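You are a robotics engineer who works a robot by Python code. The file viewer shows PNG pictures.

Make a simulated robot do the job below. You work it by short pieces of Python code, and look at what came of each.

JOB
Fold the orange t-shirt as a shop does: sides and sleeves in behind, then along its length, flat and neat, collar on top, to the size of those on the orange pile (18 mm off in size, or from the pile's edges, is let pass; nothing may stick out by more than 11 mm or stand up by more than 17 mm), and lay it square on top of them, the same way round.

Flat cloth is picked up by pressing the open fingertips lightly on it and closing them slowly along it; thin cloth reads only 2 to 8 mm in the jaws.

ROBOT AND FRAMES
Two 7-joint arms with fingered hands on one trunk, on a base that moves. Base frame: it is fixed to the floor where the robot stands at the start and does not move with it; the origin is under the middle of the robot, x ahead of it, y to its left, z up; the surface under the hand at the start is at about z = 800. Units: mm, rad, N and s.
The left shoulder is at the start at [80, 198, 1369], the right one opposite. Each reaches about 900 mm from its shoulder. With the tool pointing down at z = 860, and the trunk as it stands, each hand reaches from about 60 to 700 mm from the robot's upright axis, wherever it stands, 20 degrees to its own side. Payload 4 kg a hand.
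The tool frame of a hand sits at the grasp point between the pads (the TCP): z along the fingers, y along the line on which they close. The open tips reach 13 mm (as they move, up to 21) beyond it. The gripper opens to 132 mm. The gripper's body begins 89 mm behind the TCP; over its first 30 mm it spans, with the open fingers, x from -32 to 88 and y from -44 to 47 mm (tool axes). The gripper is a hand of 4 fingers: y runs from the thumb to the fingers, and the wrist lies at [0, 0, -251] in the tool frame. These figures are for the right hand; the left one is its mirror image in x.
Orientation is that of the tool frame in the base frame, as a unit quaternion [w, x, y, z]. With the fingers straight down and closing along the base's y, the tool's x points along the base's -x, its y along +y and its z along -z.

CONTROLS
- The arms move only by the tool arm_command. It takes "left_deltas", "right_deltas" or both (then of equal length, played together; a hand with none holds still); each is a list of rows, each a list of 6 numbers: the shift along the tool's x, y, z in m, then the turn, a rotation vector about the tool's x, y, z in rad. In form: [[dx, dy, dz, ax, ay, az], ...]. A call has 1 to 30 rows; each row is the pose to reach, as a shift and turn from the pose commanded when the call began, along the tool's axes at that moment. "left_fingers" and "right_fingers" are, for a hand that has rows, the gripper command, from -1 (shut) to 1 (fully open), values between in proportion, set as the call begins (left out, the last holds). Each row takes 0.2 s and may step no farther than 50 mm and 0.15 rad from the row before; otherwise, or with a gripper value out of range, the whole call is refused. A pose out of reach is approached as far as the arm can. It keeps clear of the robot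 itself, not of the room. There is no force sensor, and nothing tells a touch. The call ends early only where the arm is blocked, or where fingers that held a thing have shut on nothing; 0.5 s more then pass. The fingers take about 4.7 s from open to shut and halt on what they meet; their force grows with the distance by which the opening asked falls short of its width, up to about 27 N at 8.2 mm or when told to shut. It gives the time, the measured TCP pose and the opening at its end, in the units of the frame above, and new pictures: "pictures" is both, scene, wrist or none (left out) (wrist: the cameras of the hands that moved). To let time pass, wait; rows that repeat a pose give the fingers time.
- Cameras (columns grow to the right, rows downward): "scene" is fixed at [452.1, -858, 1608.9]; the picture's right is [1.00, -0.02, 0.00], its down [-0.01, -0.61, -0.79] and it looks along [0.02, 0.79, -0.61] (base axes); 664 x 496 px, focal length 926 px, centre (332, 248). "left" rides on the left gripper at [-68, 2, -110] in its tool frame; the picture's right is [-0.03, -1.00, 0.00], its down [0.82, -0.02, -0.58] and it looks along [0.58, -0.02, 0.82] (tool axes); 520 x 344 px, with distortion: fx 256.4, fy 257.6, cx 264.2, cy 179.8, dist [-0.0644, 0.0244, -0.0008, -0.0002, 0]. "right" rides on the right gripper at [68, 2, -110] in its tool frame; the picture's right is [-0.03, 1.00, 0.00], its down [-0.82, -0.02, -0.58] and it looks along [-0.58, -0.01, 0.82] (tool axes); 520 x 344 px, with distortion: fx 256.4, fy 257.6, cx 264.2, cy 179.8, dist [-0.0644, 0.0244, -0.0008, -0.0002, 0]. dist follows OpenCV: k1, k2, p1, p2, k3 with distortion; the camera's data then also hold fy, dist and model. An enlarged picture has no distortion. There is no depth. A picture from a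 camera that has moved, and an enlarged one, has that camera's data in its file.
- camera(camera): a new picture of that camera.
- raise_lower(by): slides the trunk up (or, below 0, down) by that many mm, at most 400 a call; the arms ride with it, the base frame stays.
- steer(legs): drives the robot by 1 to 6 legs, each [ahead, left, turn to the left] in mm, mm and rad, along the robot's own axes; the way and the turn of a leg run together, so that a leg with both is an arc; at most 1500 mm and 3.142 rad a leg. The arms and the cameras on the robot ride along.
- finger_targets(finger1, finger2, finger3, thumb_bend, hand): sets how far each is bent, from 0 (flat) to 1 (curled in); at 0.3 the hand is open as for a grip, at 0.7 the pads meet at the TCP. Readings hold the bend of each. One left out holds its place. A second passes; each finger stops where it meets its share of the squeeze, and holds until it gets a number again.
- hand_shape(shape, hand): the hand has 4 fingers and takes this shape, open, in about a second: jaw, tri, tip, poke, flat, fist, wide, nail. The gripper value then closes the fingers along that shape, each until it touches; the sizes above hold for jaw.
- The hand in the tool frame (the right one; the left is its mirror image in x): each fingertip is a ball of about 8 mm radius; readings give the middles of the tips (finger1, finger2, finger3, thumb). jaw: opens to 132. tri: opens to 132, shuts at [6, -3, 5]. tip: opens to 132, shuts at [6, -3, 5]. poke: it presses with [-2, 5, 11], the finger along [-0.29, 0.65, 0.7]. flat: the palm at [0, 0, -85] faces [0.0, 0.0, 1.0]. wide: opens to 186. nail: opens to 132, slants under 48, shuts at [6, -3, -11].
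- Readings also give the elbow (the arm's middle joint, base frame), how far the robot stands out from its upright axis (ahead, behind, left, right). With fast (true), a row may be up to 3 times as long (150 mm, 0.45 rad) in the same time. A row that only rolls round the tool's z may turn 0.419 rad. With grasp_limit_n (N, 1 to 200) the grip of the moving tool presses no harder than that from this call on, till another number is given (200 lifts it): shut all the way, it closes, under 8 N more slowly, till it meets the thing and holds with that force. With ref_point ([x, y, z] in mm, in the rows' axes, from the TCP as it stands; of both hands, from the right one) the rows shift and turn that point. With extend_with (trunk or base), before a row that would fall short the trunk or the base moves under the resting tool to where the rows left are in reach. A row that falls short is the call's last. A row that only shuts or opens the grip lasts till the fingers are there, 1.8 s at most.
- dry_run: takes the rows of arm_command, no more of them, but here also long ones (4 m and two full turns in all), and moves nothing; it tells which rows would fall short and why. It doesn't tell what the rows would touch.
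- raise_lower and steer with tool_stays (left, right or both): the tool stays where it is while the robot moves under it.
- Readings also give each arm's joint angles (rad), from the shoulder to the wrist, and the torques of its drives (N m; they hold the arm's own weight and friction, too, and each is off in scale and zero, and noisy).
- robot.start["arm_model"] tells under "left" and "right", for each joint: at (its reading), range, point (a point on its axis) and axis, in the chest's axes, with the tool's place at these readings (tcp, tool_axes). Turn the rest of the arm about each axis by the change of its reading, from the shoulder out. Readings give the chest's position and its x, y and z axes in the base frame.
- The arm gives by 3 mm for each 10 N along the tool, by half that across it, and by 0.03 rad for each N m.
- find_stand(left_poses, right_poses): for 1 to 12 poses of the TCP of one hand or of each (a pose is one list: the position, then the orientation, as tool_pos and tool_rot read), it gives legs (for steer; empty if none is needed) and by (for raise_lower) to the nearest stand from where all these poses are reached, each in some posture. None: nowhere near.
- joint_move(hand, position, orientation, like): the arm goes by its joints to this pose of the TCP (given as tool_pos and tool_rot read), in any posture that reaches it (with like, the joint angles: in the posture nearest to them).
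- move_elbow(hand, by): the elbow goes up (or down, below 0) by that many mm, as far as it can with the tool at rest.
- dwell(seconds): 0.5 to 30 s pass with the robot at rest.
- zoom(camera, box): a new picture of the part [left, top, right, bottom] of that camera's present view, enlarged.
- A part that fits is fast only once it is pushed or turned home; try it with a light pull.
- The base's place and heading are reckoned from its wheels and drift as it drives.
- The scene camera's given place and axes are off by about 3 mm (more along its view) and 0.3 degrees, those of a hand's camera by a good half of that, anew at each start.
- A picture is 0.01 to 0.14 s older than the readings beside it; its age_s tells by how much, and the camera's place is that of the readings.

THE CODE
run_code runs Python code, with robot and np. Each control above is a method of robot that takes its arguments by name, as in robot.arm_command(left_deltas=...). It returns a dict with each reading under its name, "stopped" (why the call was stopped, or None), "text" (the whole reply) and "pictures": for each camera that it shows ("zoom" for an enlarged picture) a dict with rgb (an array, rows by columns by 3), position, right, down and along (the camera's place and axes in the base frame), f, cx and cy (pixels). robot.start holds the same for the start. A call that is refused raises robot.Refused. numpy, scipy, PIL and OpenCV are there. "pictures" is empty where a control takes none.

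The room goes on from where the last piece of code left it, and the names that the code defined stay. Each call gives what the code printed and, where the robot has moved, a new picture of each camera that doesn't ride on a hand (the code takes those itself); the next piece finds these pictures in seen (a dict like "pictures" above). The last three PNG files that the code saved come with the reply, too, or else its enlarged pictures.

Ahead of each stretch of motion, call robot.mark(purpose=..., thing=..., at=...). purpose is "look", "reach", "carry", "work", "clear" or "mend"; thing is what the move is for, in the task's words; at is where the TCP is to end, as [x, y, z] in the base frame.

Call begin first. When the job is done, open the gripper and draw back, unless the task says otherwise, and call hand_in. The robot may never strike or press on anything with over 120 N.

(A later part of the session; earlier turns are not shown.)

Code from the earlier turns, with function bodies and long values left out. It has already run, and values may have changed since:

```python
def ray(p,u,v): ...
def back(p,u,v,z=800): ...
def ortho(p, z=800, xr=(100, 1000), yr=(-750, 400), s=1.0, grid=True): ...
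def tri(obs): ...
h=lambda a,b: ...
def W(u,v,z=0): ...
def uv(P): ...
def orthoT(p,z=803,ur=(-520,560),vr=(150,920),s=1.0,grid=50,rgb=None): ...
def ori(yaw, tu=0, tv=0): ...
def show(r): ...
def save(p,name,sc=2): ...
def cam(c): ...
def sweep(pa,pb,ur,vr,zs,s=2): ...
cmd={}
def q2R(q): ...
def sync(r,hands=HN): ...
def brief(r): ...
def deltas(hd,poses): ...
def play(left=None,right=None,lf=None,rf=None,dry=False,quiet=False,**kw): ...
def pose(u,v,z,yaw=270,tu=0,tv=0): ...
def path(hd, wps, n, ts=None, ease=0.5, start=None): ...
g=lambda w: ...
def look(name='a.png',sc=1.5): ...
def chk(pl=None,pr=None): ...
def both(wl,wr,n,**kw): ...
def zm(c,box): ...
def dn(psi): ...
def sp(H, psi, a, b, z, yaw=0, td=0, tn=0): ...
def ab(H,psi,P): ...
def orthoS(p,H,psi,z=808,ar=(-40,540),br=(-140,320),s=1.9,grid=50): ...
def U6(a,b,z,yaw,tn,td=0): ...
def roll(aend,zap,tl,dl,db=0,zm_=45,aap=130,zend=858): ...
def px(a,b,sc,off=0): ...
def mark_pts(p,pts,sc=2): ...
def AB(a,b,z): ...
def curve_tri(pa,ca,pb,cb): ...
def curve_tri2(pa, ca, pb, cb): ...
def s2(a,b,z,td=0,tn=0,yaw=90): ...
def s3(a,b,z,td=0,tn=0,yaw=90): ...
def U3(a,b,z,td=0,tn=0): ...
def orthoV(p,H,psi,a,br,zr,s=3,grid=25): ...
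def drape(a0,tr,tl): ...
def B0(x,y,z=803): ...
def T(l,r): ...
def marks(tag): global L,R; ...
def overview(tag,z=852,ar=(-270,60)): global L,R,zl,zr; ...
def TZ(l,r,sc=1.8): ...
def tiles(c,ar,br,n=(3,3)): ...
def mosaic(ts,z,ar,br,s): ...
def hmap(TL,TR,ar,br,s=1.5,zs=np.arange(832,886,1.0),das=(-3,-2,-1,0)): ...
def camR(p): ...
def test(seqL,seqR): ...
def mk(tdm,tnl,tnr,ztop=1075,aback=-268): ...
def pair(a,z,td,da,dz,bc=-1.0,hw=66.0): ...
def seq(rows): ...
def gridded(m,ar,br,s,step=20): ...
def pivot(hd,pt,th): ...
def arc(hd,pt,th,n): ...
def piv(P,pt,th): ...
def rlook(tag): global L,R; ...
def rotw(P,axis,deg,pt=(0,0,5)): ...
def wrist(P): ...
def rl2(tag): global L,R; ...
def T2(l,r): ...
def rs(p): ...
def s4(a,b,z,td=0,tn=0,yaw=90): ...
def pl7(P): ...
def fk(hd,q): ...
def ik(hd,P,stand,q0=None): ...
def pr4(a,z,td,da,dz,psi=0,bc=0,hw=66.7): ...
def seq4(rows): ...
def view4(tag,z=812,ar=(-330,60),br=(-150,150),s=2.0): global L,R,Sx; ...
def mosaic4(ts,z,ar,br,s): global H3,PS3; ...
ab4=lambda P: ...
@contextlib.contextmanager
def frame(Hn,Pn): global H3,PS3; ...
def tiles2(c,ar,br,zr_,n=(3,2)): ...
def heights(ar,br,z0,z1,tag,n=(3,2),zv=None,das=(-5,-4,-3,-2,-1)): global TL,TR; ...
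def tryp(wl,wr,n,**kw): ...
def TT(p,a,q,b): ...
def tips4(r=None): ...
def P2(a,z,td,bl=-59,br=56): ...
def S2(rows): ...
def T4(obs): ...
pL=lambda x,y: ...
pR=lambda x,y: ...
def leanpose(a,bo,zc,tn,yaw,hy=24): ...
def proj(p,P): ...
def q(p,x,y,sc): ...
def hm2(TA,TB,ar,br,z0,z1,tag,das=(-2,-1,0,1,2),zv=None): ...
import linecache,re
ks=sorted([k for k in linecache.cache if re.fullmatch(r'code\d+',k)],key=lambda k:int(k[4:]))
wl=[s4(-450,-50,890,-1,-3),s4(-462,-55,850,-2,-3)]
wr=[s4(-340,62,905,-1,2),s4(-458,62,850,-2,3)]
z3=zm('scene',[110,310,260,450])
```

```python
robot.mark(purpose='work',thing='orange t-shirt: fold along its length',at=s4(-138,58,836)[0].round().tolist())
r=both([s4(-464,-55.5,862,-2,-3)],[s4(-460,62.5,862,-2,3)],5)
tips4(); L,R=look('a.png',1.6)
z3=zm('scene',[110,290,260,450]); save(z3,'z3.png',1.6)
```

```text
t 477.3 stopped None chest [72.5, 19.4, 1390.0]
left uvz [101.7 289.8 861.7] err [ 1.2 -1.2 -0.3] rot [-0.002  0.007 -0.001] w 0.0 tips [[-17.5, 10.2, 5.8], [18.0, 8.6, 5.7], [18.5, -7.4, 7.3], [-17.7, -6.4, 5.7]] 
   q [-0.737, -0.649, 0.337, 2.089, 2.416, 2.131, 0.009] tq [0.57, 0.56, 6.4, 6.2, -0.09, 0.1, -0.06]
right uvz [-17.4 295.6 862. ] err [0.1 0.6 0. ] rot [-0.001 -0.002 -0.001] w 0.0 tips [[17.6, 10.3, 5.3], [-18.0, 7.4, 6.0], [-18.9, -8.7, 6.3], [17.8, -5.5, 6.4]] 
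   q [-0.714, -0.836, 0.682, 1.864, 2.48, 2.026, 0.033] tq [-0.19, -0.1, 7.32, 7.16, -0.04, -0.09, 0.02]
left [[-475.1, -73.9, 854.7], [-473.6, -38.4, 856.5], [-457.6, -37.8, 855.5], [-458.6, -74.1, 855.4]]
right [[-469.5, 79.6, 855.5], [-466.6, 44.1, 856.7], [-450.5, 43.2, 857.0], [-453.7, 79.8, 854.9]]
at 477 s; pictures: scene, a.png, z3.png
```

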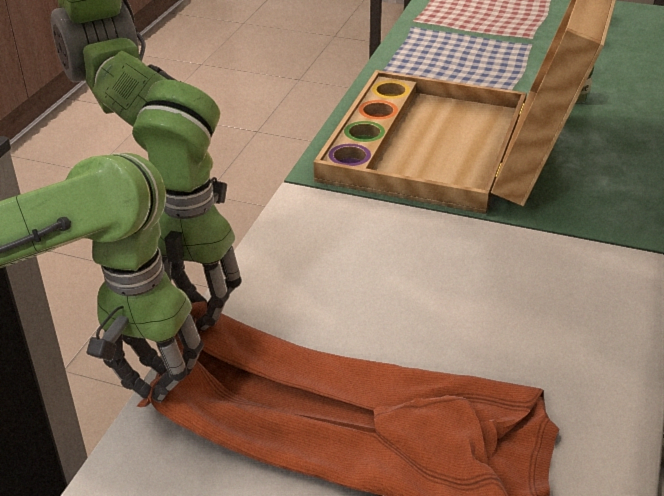

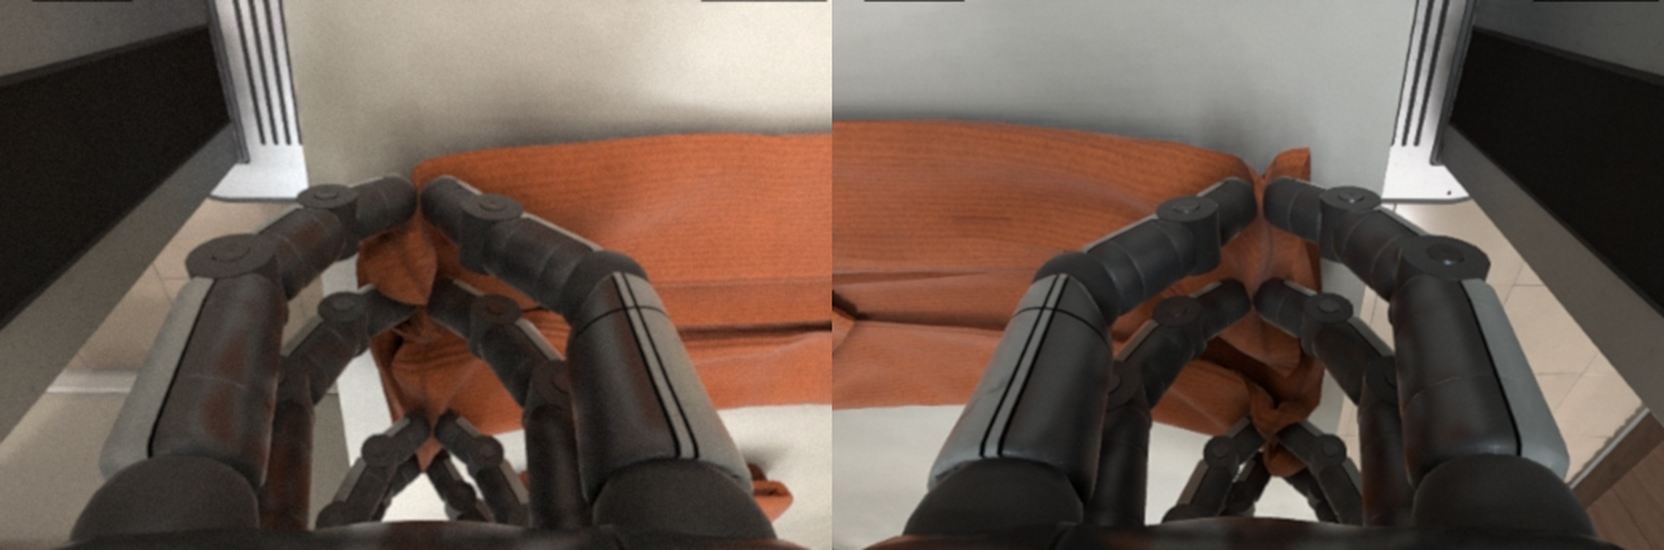

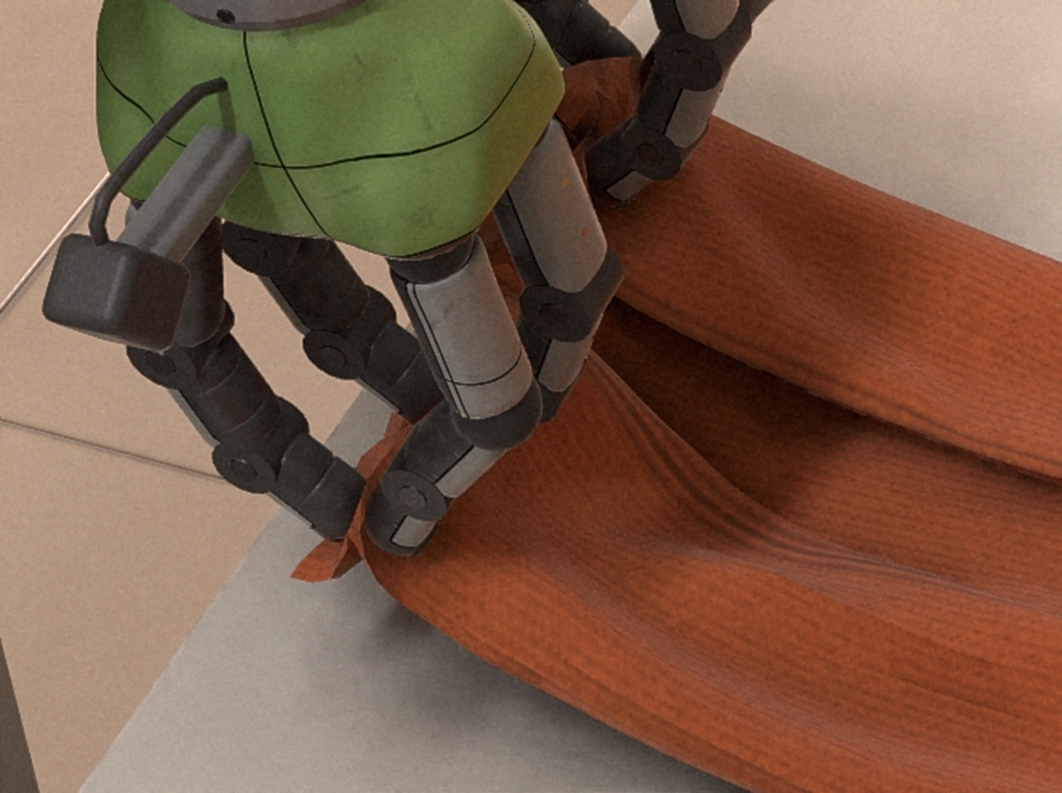

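```python
def P5(a,z,td,bc=3.5,da=4,hw=59,tl=-4,tr=3): return s4(a-da/2,bc-hw,z,td,tl),s4(a+da/2,bc+hw,z,td,tr)
def S5(rows):
    ps=[P5(*r_) for r_ in rows]; return [p[0] for p in ps],[p[1] for p in ps]
wl,wr=S5([(-452,925,-2),(-415,980,-2),(-360,1012,-2),(-305,1018,-2)])
r=both(wl,wr,14,ease=0.4)
tips4(); view4('v',810,(-400,0),(-150,150),1.7)
z3=zm('scene',[200,230,580,496]); save(z3,'z3.png',1.8)
```

```text
t 480.7 stopped None chest [73.7, 18.9, 1393.2]
left uvz [ 100.6  446.4 1018.2] err [ 0.1 -1.6  0.2] rot [-0.006  0.007 -0.   ] w 0.0 tips [[-17.5, 10.2, 5.8], [18.0, 8.6, 5.7], [18.5, -7.4, 7.3], [-17.7, -6.4, 5.7]] 
   q [-0.393, -0.574, 1.218, 1.48, 1.897, 2.855, -0.867] tq [0.08, 5.97, 11.49, 6.46, 0.07, -0.04, 0.01]
right uvz [ -16.9  452.7 1018.2] err [0.6 0.7 0.2] rot [-0.001 -0.002 -0.001] w 0.0 tips [[17.6, 10.3, 5.3], [-18.0, 7.4, 6.0], [-18.9, -8.7, 6.3], [17.8, -5.5, 6.4]] 
   q [-0.4, -0.644, 1.396, 1.297, 2.065, 2.658, -0.703] tq [0.36, 5.68, 12.17, 7.14, 0.02, -0.19, -0.03]
left [[-318.5, -72.7, 1010.9], [-317.0, -37.3, 1013.3], [-300.9, -36.7, 1012.4], [-301.9, -73.0, 1011.7]]
right [[-312.4, 79.2, 1011.7], [-309.5, 43.6, 1012.9], [-293.4, 42.7, 1013.2], [-296.6, 79.4, 1011.1]]
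at 481 s; pictures: scene, v.png, vo.png, z3.png
```

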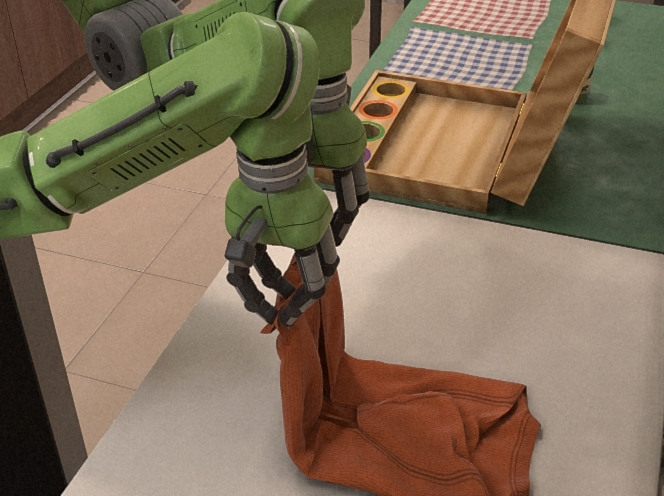

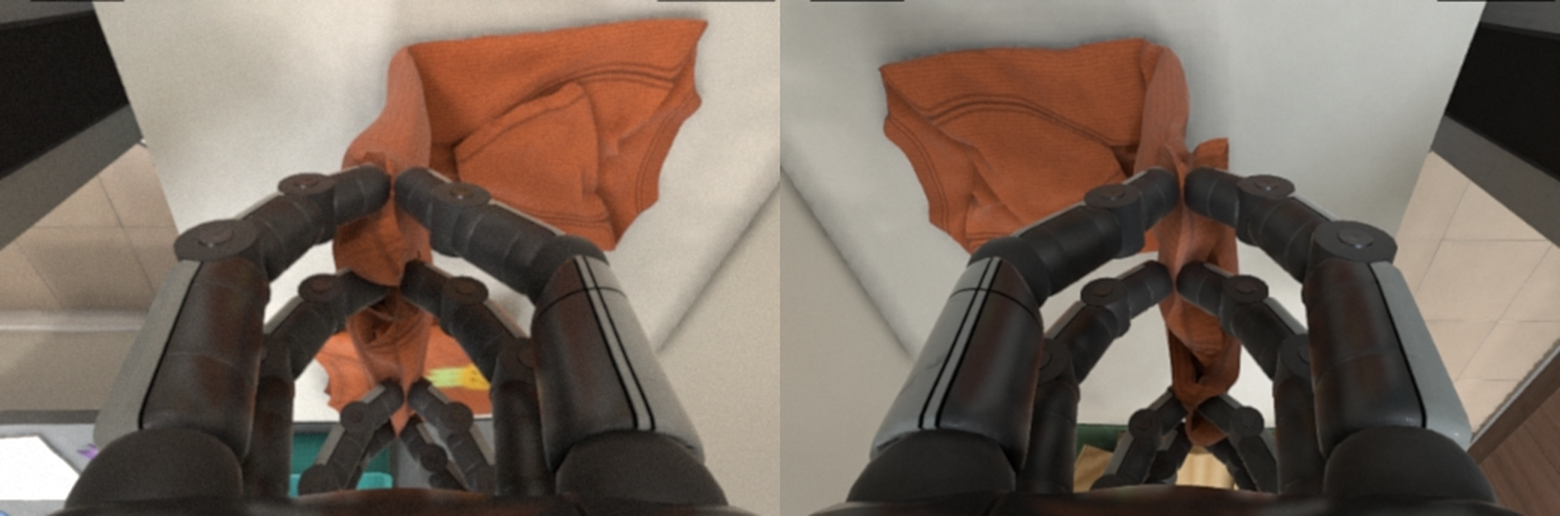

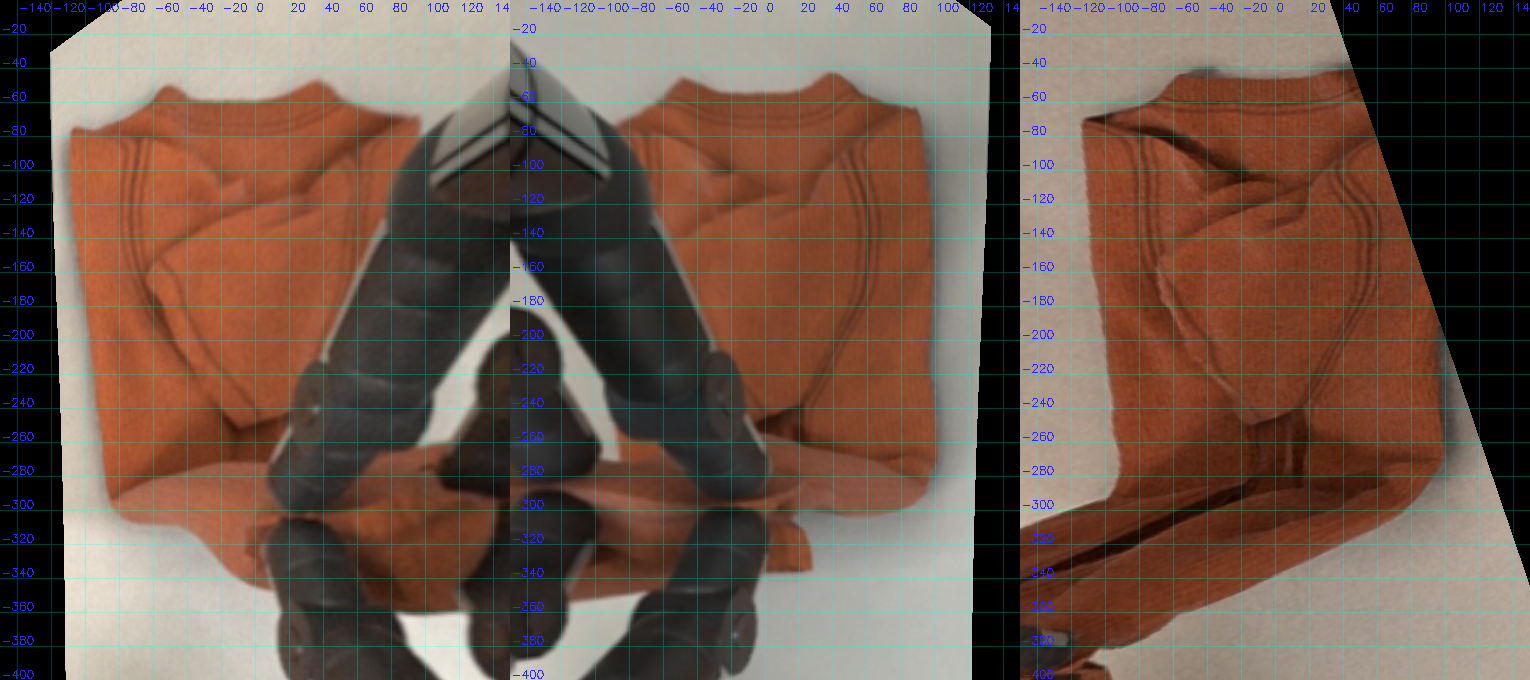

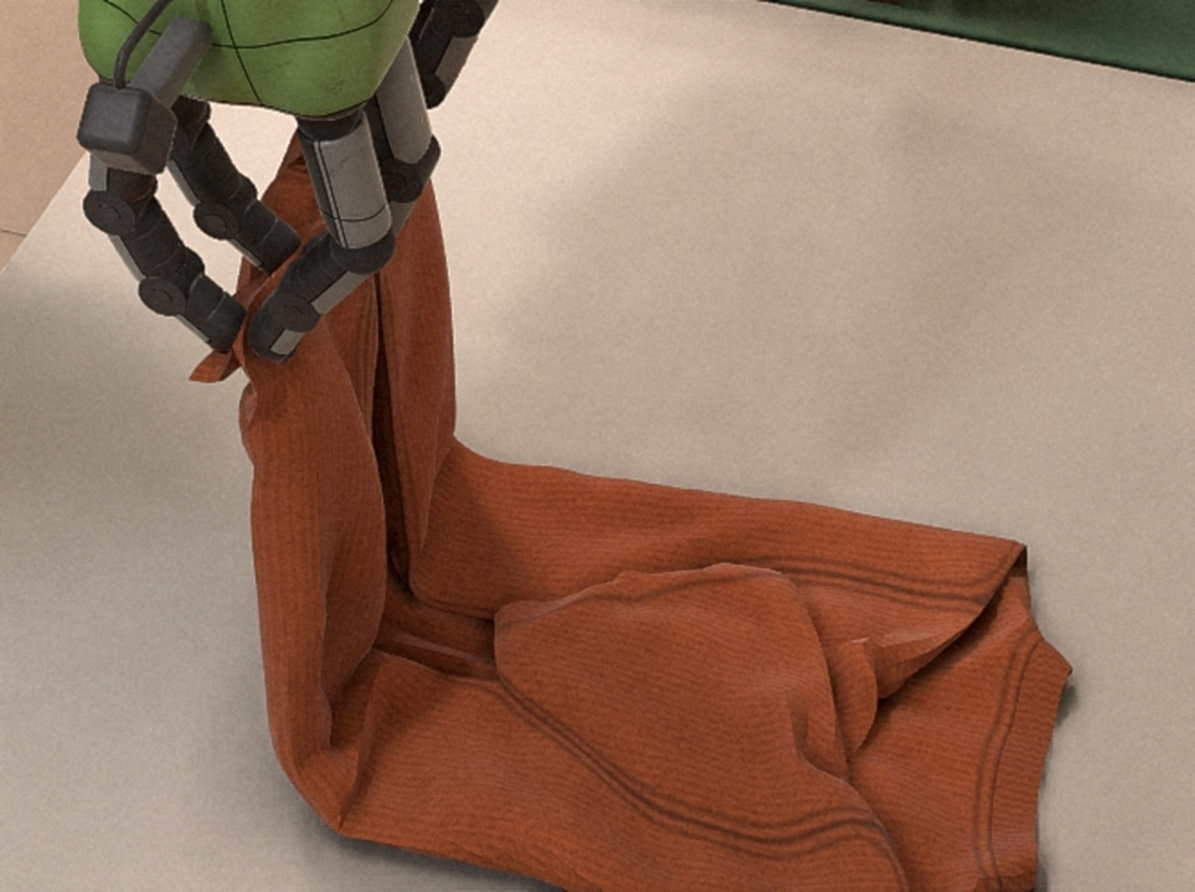

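```python
wl,wr=S5([(-242,1008,-3,0,5),(-182,963,-3,-3,5.5),(-137,900,-2,-6,5.5)])
r=both(wl,wr,12,ease=0.4)
tips4(); view4('v',812,(-340,0),(-150,150),1.7)
z3=zm('scene',[260,260,580,496]); save(z3,'z3.png',1.8)
```

```text
t 484.2 stopped None chest [76.2, 18.2, 1396.6]
left uvz [110.7 615.1 900.6] err [ 0.7 -0.1  0.6] rot [-0.008  0.008 -0.003] w 0.0 tips [[-17.5, 10.2, 5.8], [18.0, 8.6, 5.7], [18.5, -7.4, 7.3], [-17.7, -6.4, 5.7]] 
   q [-0.236, 0.19, 0.501, 1.087, 2.456, 2.131, -0.487] tq [0.6, 13.06, 12.47, 6.88, -0.03, 0.07, -0.08]
right uvz [ -7.9 621.2 899.8] err [ 0.1  0.4 -0.2] rot [-0.001 -0.002  0.001] w 0.0 tips [[17.6, 10.3, 5.3], [-18.0, 7.4, 6.0], [-18.9, -8.7, 6.3], [17.8, -5.5, 6.4]] 
   q [-0.286, 0.178, 0.679, 0.841, 2.505, 2.023, -0.391] tq [0.04, 14.4, 13.47, 7.63, -0.13, -0.05, -0.04]
left [[-149.7, -82.8, 893.3], [-148.3, -47.4, 895.7], [-132.2, -46.7, 894.8], [-133.1, -83.0, 894.1]]
right [[-143.9, 70.2, 893.3], [-141.0, 34.6, 894.5], [-124.9, 33.7, 894.8], [-128.1, 70.4, 892.7]]
at 484 s; pictures: scene, v.png, vo.png, z3.png
```

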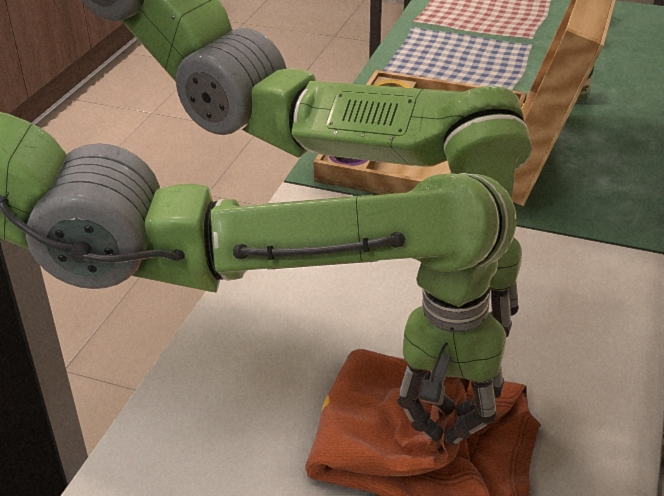

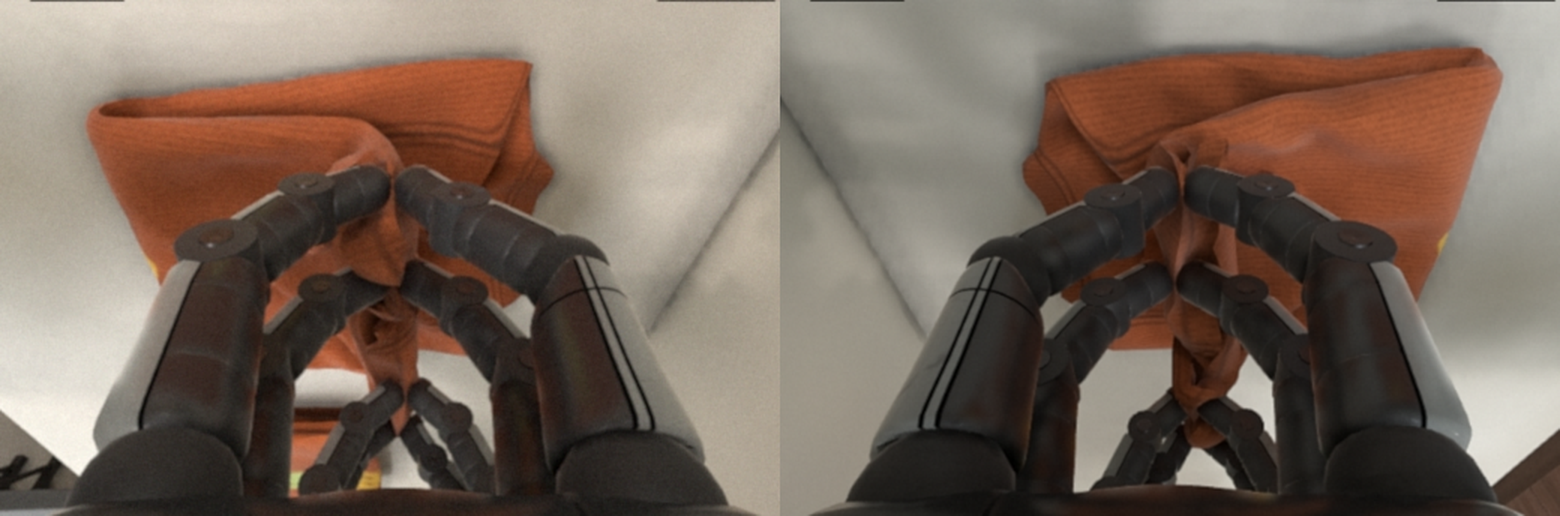

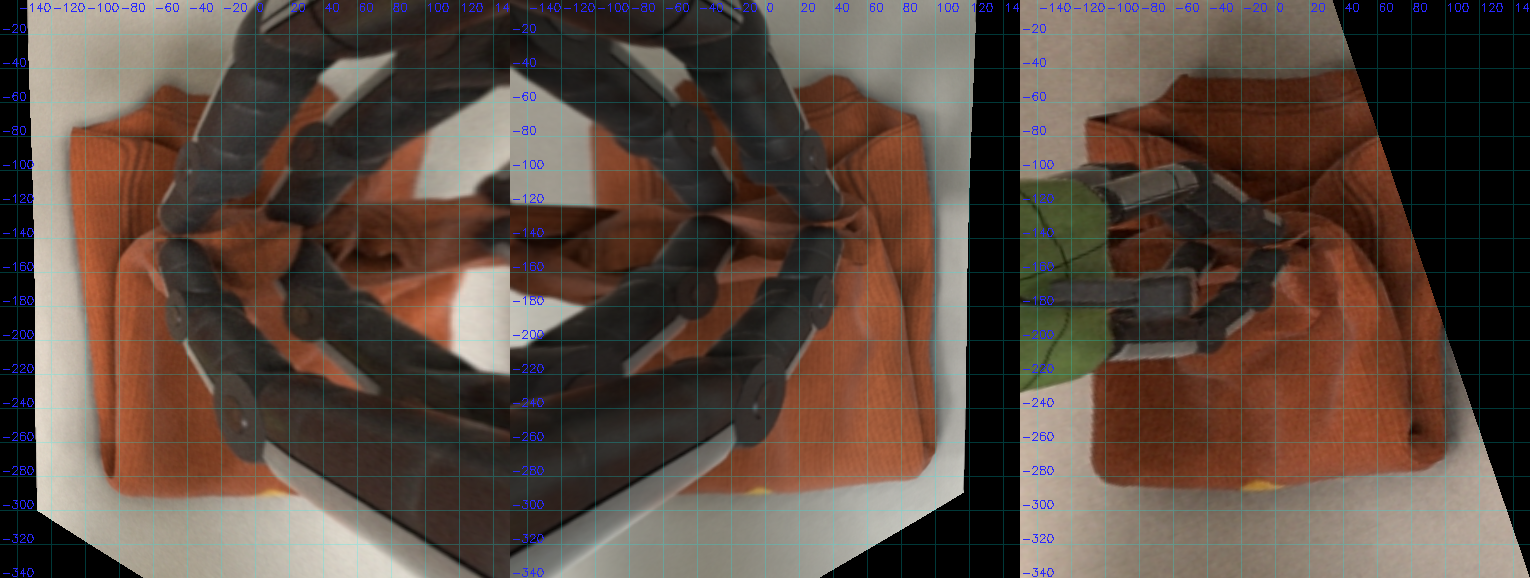

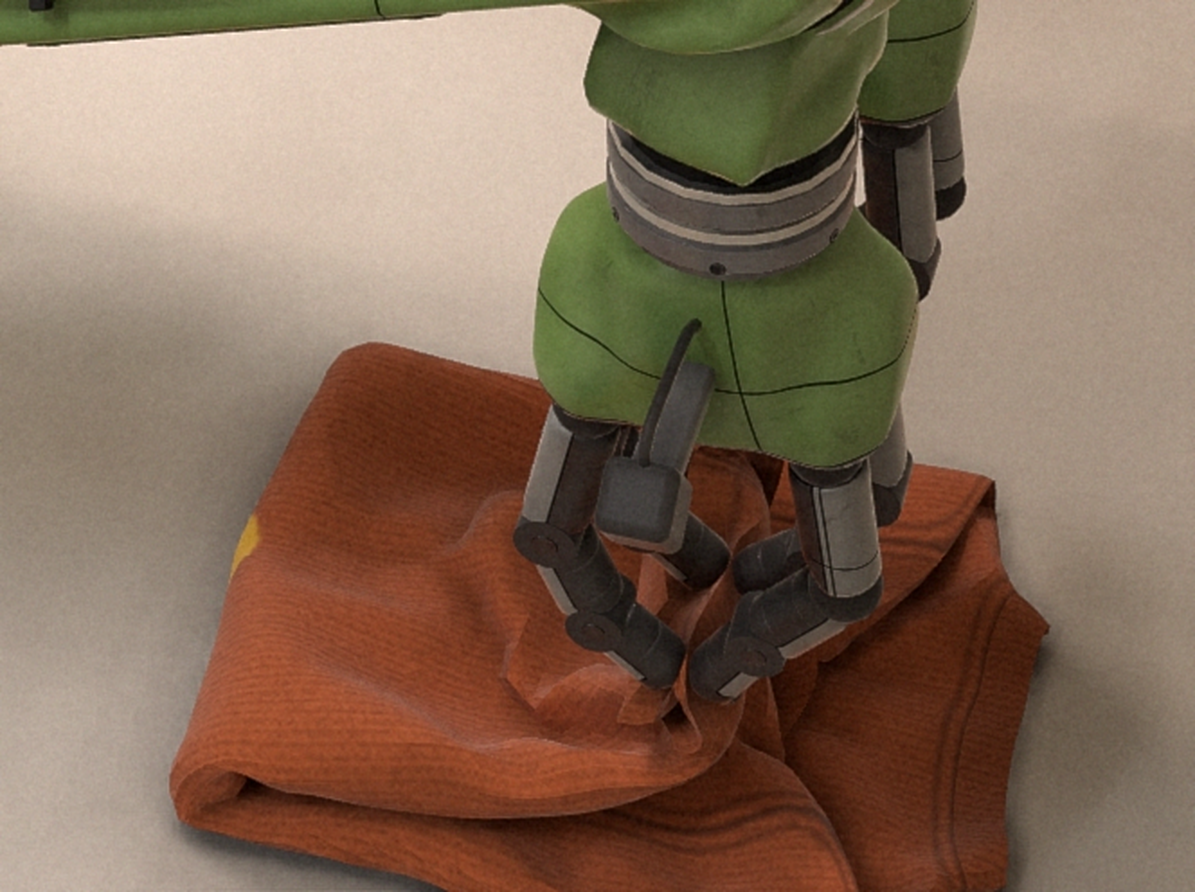

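```python
z3=zm('scene',[360,370,480,470]); save(z3,'z3.png',1.6)
z2=zm('left',[150,80,350,320]); save(z2,'z2.png',2.2)
z1=zm('right',[200,70,400,320]); save(z1,'z1.png',2.2)
```

```text
at 484 s; pictures: z3.png, z2.png, z1.png
```

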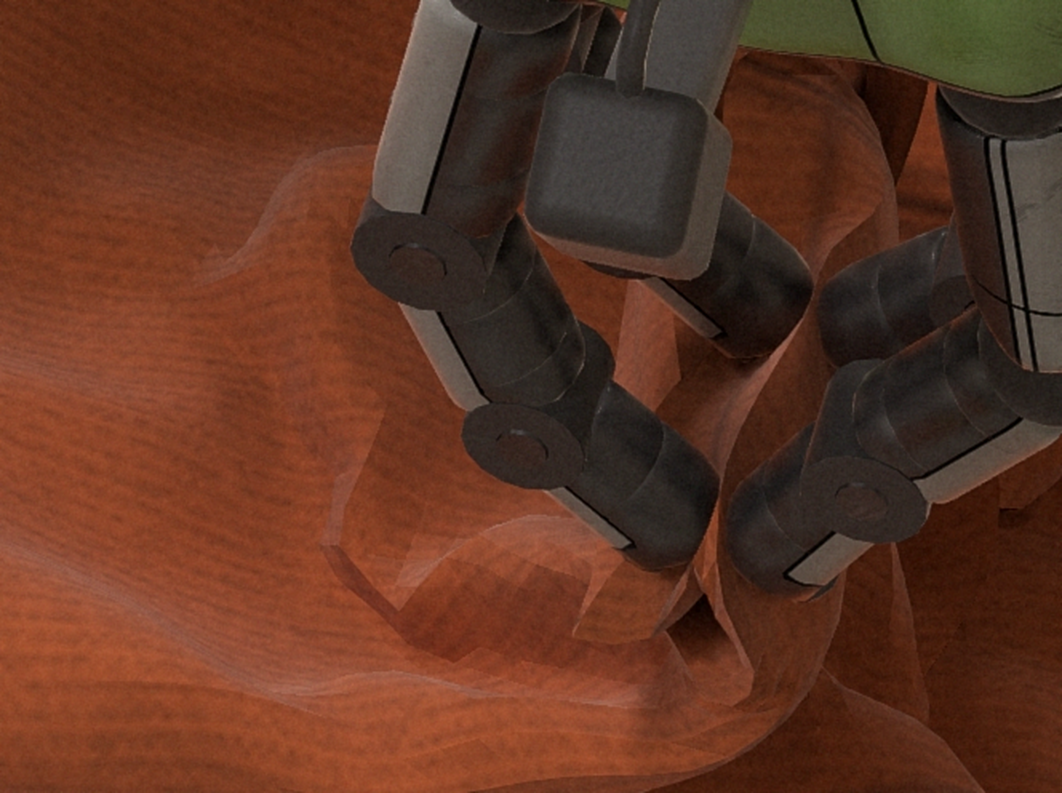

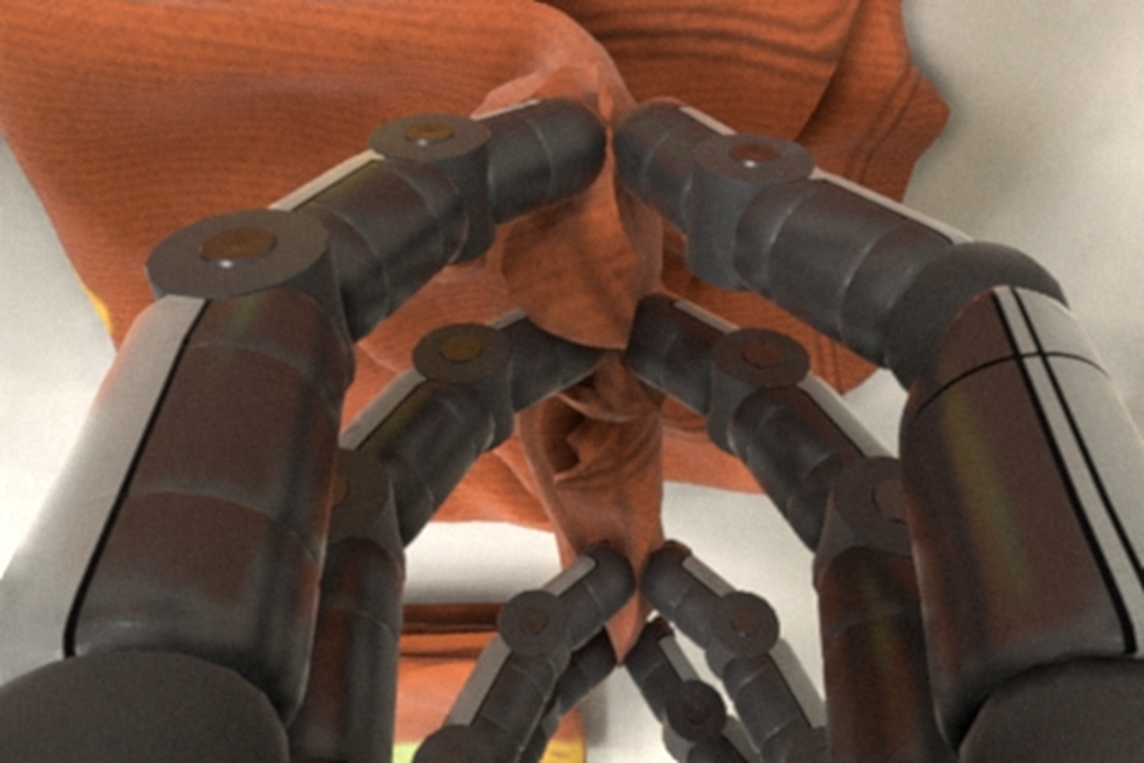

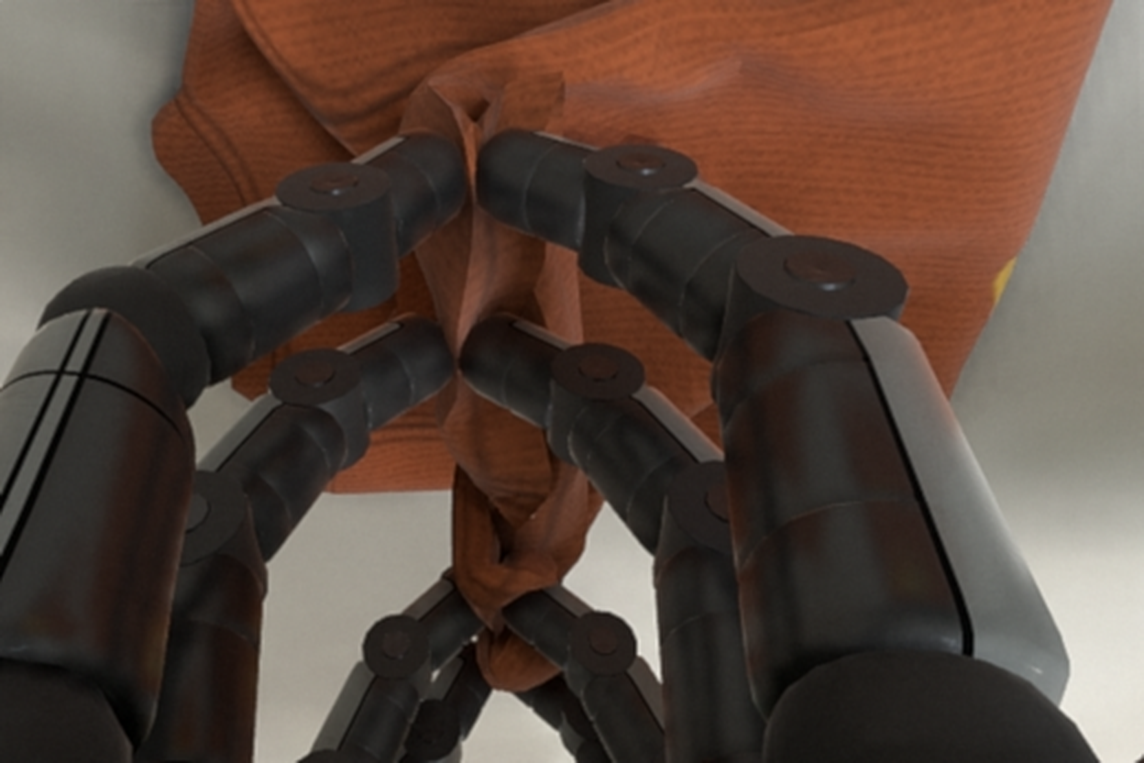

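```python
wl,wr=S5([(-122,866,-4,-7,5.5,60),(-112,834,-6,-7,5.5,61)])
r=both(wl,wr,6,ease=0.5)
tips4(); view4('v',818,(-340,0),(-150,150),1.7)
z3=zm('scene',[290,330,550,496]); save(z3,'z3.png',1.8)
```

```text
t 485.9 stopped None chest [75.8, 18.3, 1396.6]
left uvz [114.1 640.1 834.5] err [ 1.1 -0.2  0.5] rot [-0.003  0.007 -0.004] w 0.0 tips [[-17.5, 10.2, 5.8], [18.0, 8.6, 5.7], [17.6, -7.8, 6.9], [-17.7, -6.4, 5.7]] 
   q [-0.223, 0.302, 0.302, 0.977, 2.635, 1.756, -0.318] tq [0.28, 13.61, 11.53, 6.79, -0.18, -0.11, -0.03]
right uvz [ -8.6 646.8 834.9] err [0.4 1.  0.9] rot [ 0.001 -0.003  0.   ] w 0.0 tips [[17.6, 10.3, 5.3], [-18.0, 7.4, 6.0], [-18.9, -8.7, 6.3], [17.8, -5.5, 6.4]] 
   q [-0.279, 0.316, 0.442, 0.754, 2.656, 1.674, -0.237] tq [-0.04, 14.06, 12.06, 6.81, -0.18, -0.15, -0.01]
left [[-124.3, -86.2, 826.6], [-123.0, -50.8, 829.0], [-106.6, -51.1, 829.6], [-107.8, -86.4, 828.4]]
right [[-117.9, 70.9, 827.7], [-115.0, 35.3, 829.1], [-99.0, 34.4, 830.5], [-102.1, 71.1, 828.2]]
at 487 s; pictures: scene, v.png, vo.png, z3.png
```

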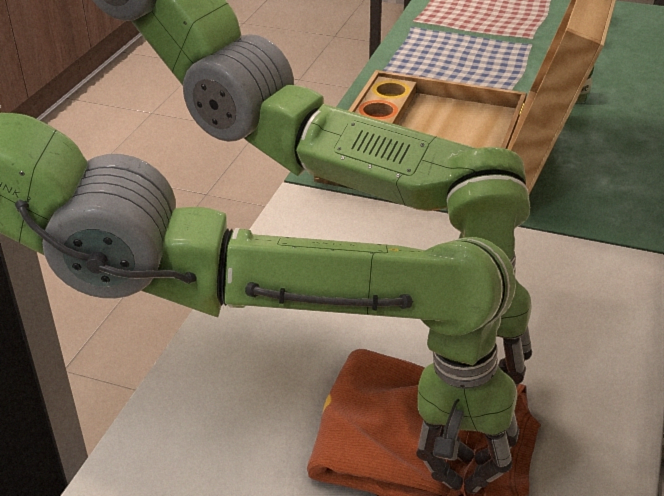

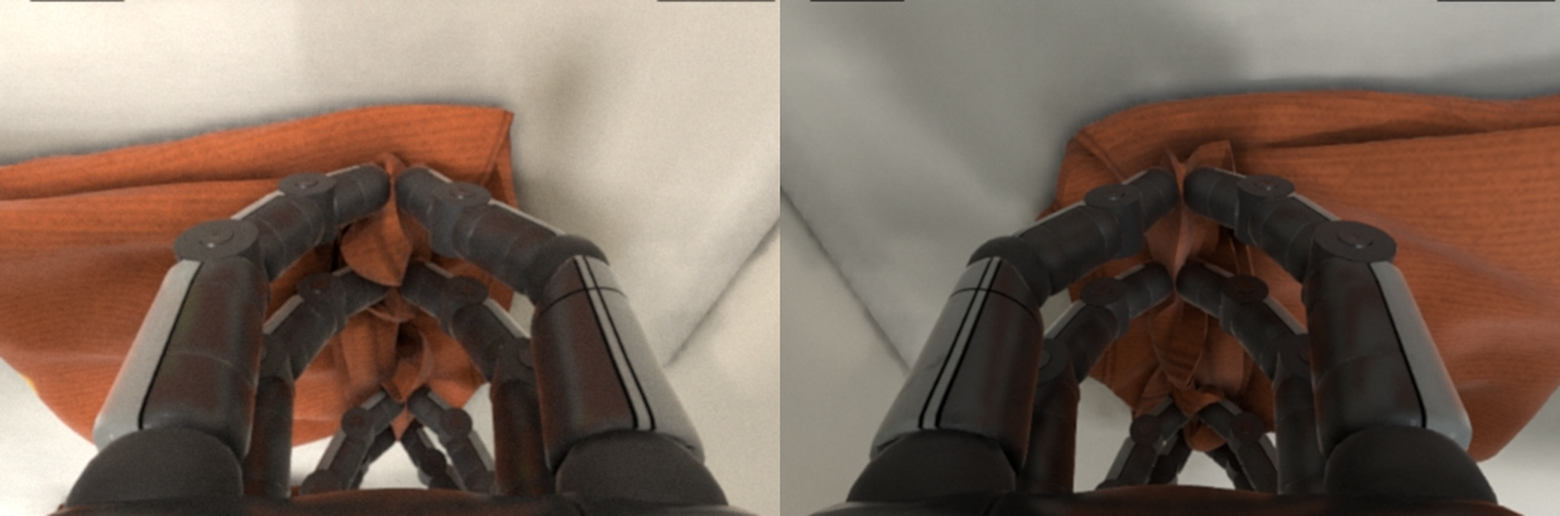

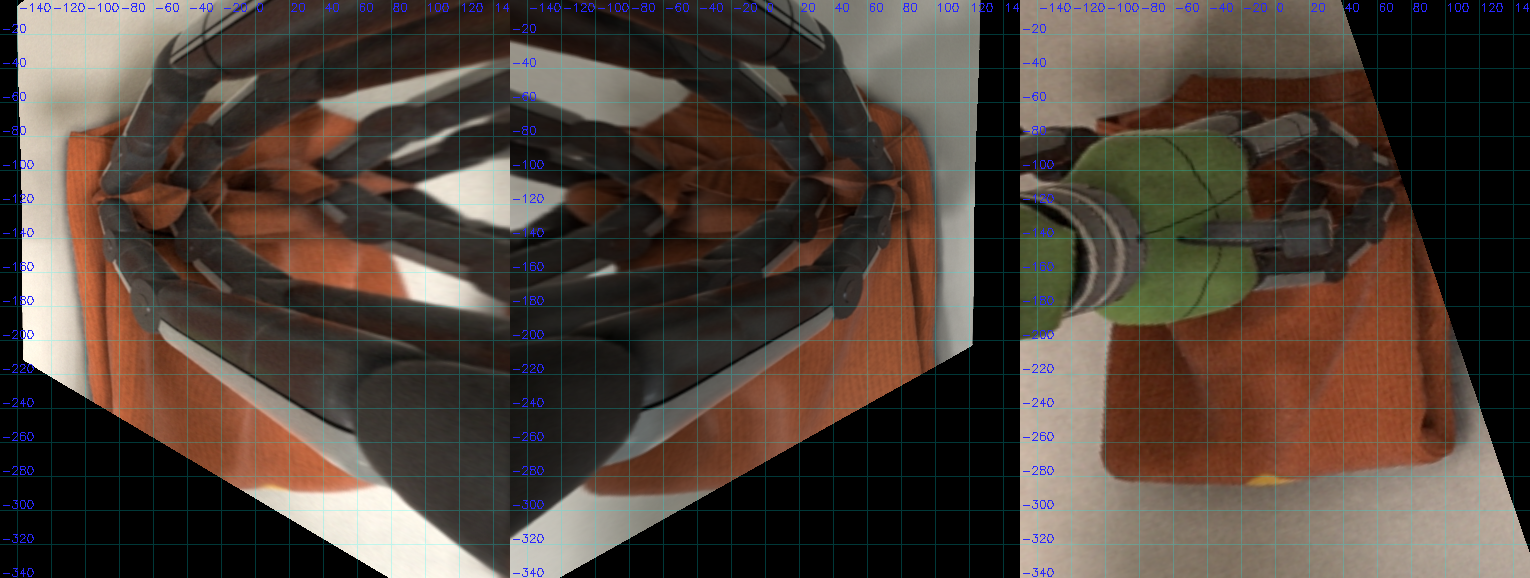

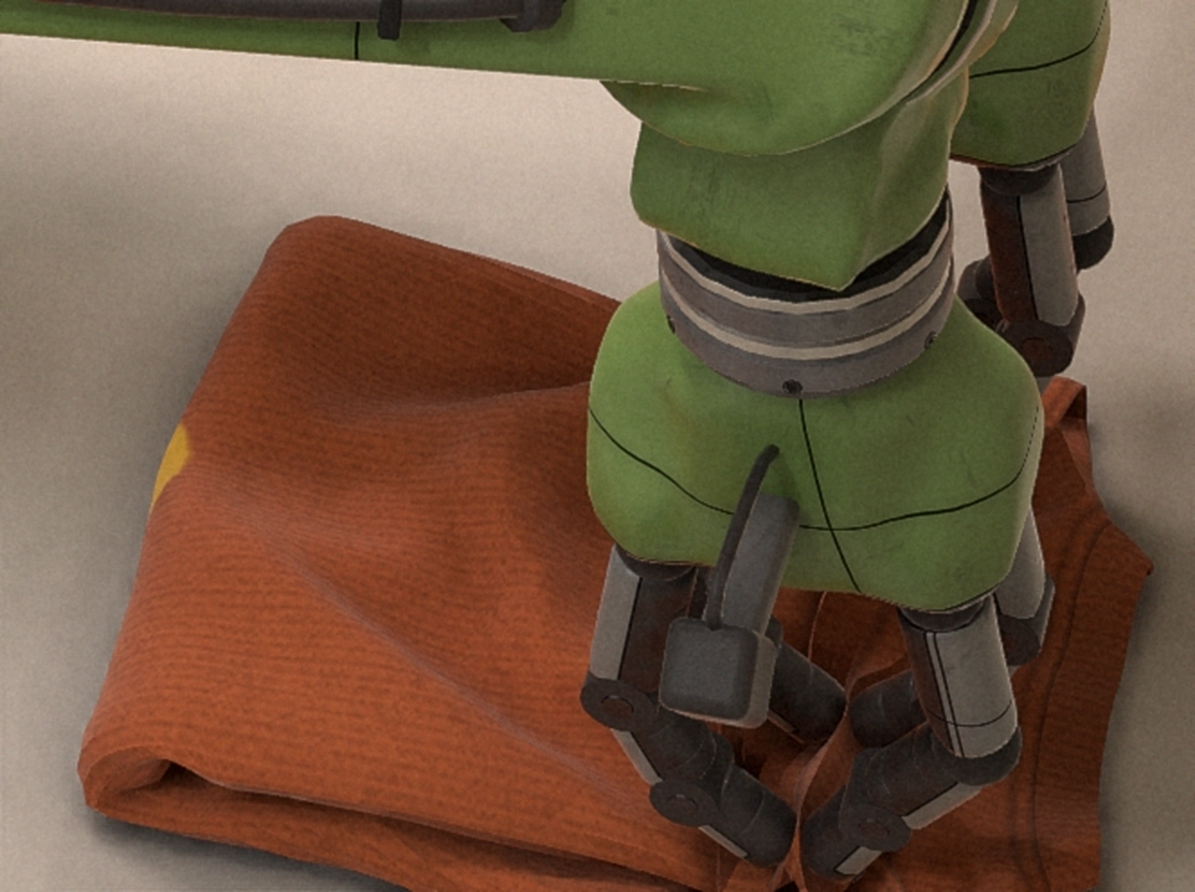

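```python
wl,wr=S5([(-135,862,-6,-7,5.5,61),(-152,872,-6,-7,5.5,61),(-140,852,-6,-7,5.5,61),(-127,833,-6,-7,5.5,61)])
r=both(wl,wr,9,ease=0.3)
tips4(); view4('v',818,(-340,0),(-150,150),1.7)
z3=zm('scene',[290,330,550,496]); save(z3,'z3.png',1.8)
```

```text
t 489.4 stopped None chest [75.3, 18.5, 1396.7]
left uvz [113.7 624.1 834.1] err [ 0.7 -1.1  1.1] rot [-0.003  0.007 -0.005] w 0.0 tips [[-17.5, 10.2, 5.8], [18.0, 8.6, 5.7], [17.6, -7.8, 6.9], [-17.7, -6.4, 5.7]] 
   q [-0.232, 0.232, 0.332, 1.038, 2.621, 1.785, -0.323] tq [0.53, 12.6, 11.45, 6.49, -0.16, -0.07, -0.01]
right uvz [ -8.7 631.1 834.4] err [0.3 0.4 1.4] rot [ 0.001 -0.003  0.   ] w 0.0 tips [[17.6, 10.3, 5.3], [-18.0, 7.4, 6.0], [-18.9, -8.7, 6.3], [17.8, -5.5, 6.4]] 
   q [-0.288, 0.241, 0.482, 0.815, 2.641, 1.709, -0.244] tq [0.39, 13.81, 11.19, 6.39, -0.2, -0.43, -0.05]
left [[-140.2, -85.9, 826.2], [-139.0, -50.4, 828.6], [-122.5, -50.7, 829.2], [-123.7, -86.0, 828.0]]
right [[-133.5, 71.0, 827.2], [-130.7, 35.4, 828.6], [-114.6, 34.5, 830.0], [-117.7, 71.1, 827.7]]
at 490 s; pictures: scene, v.png, vo.png, z3.png
```

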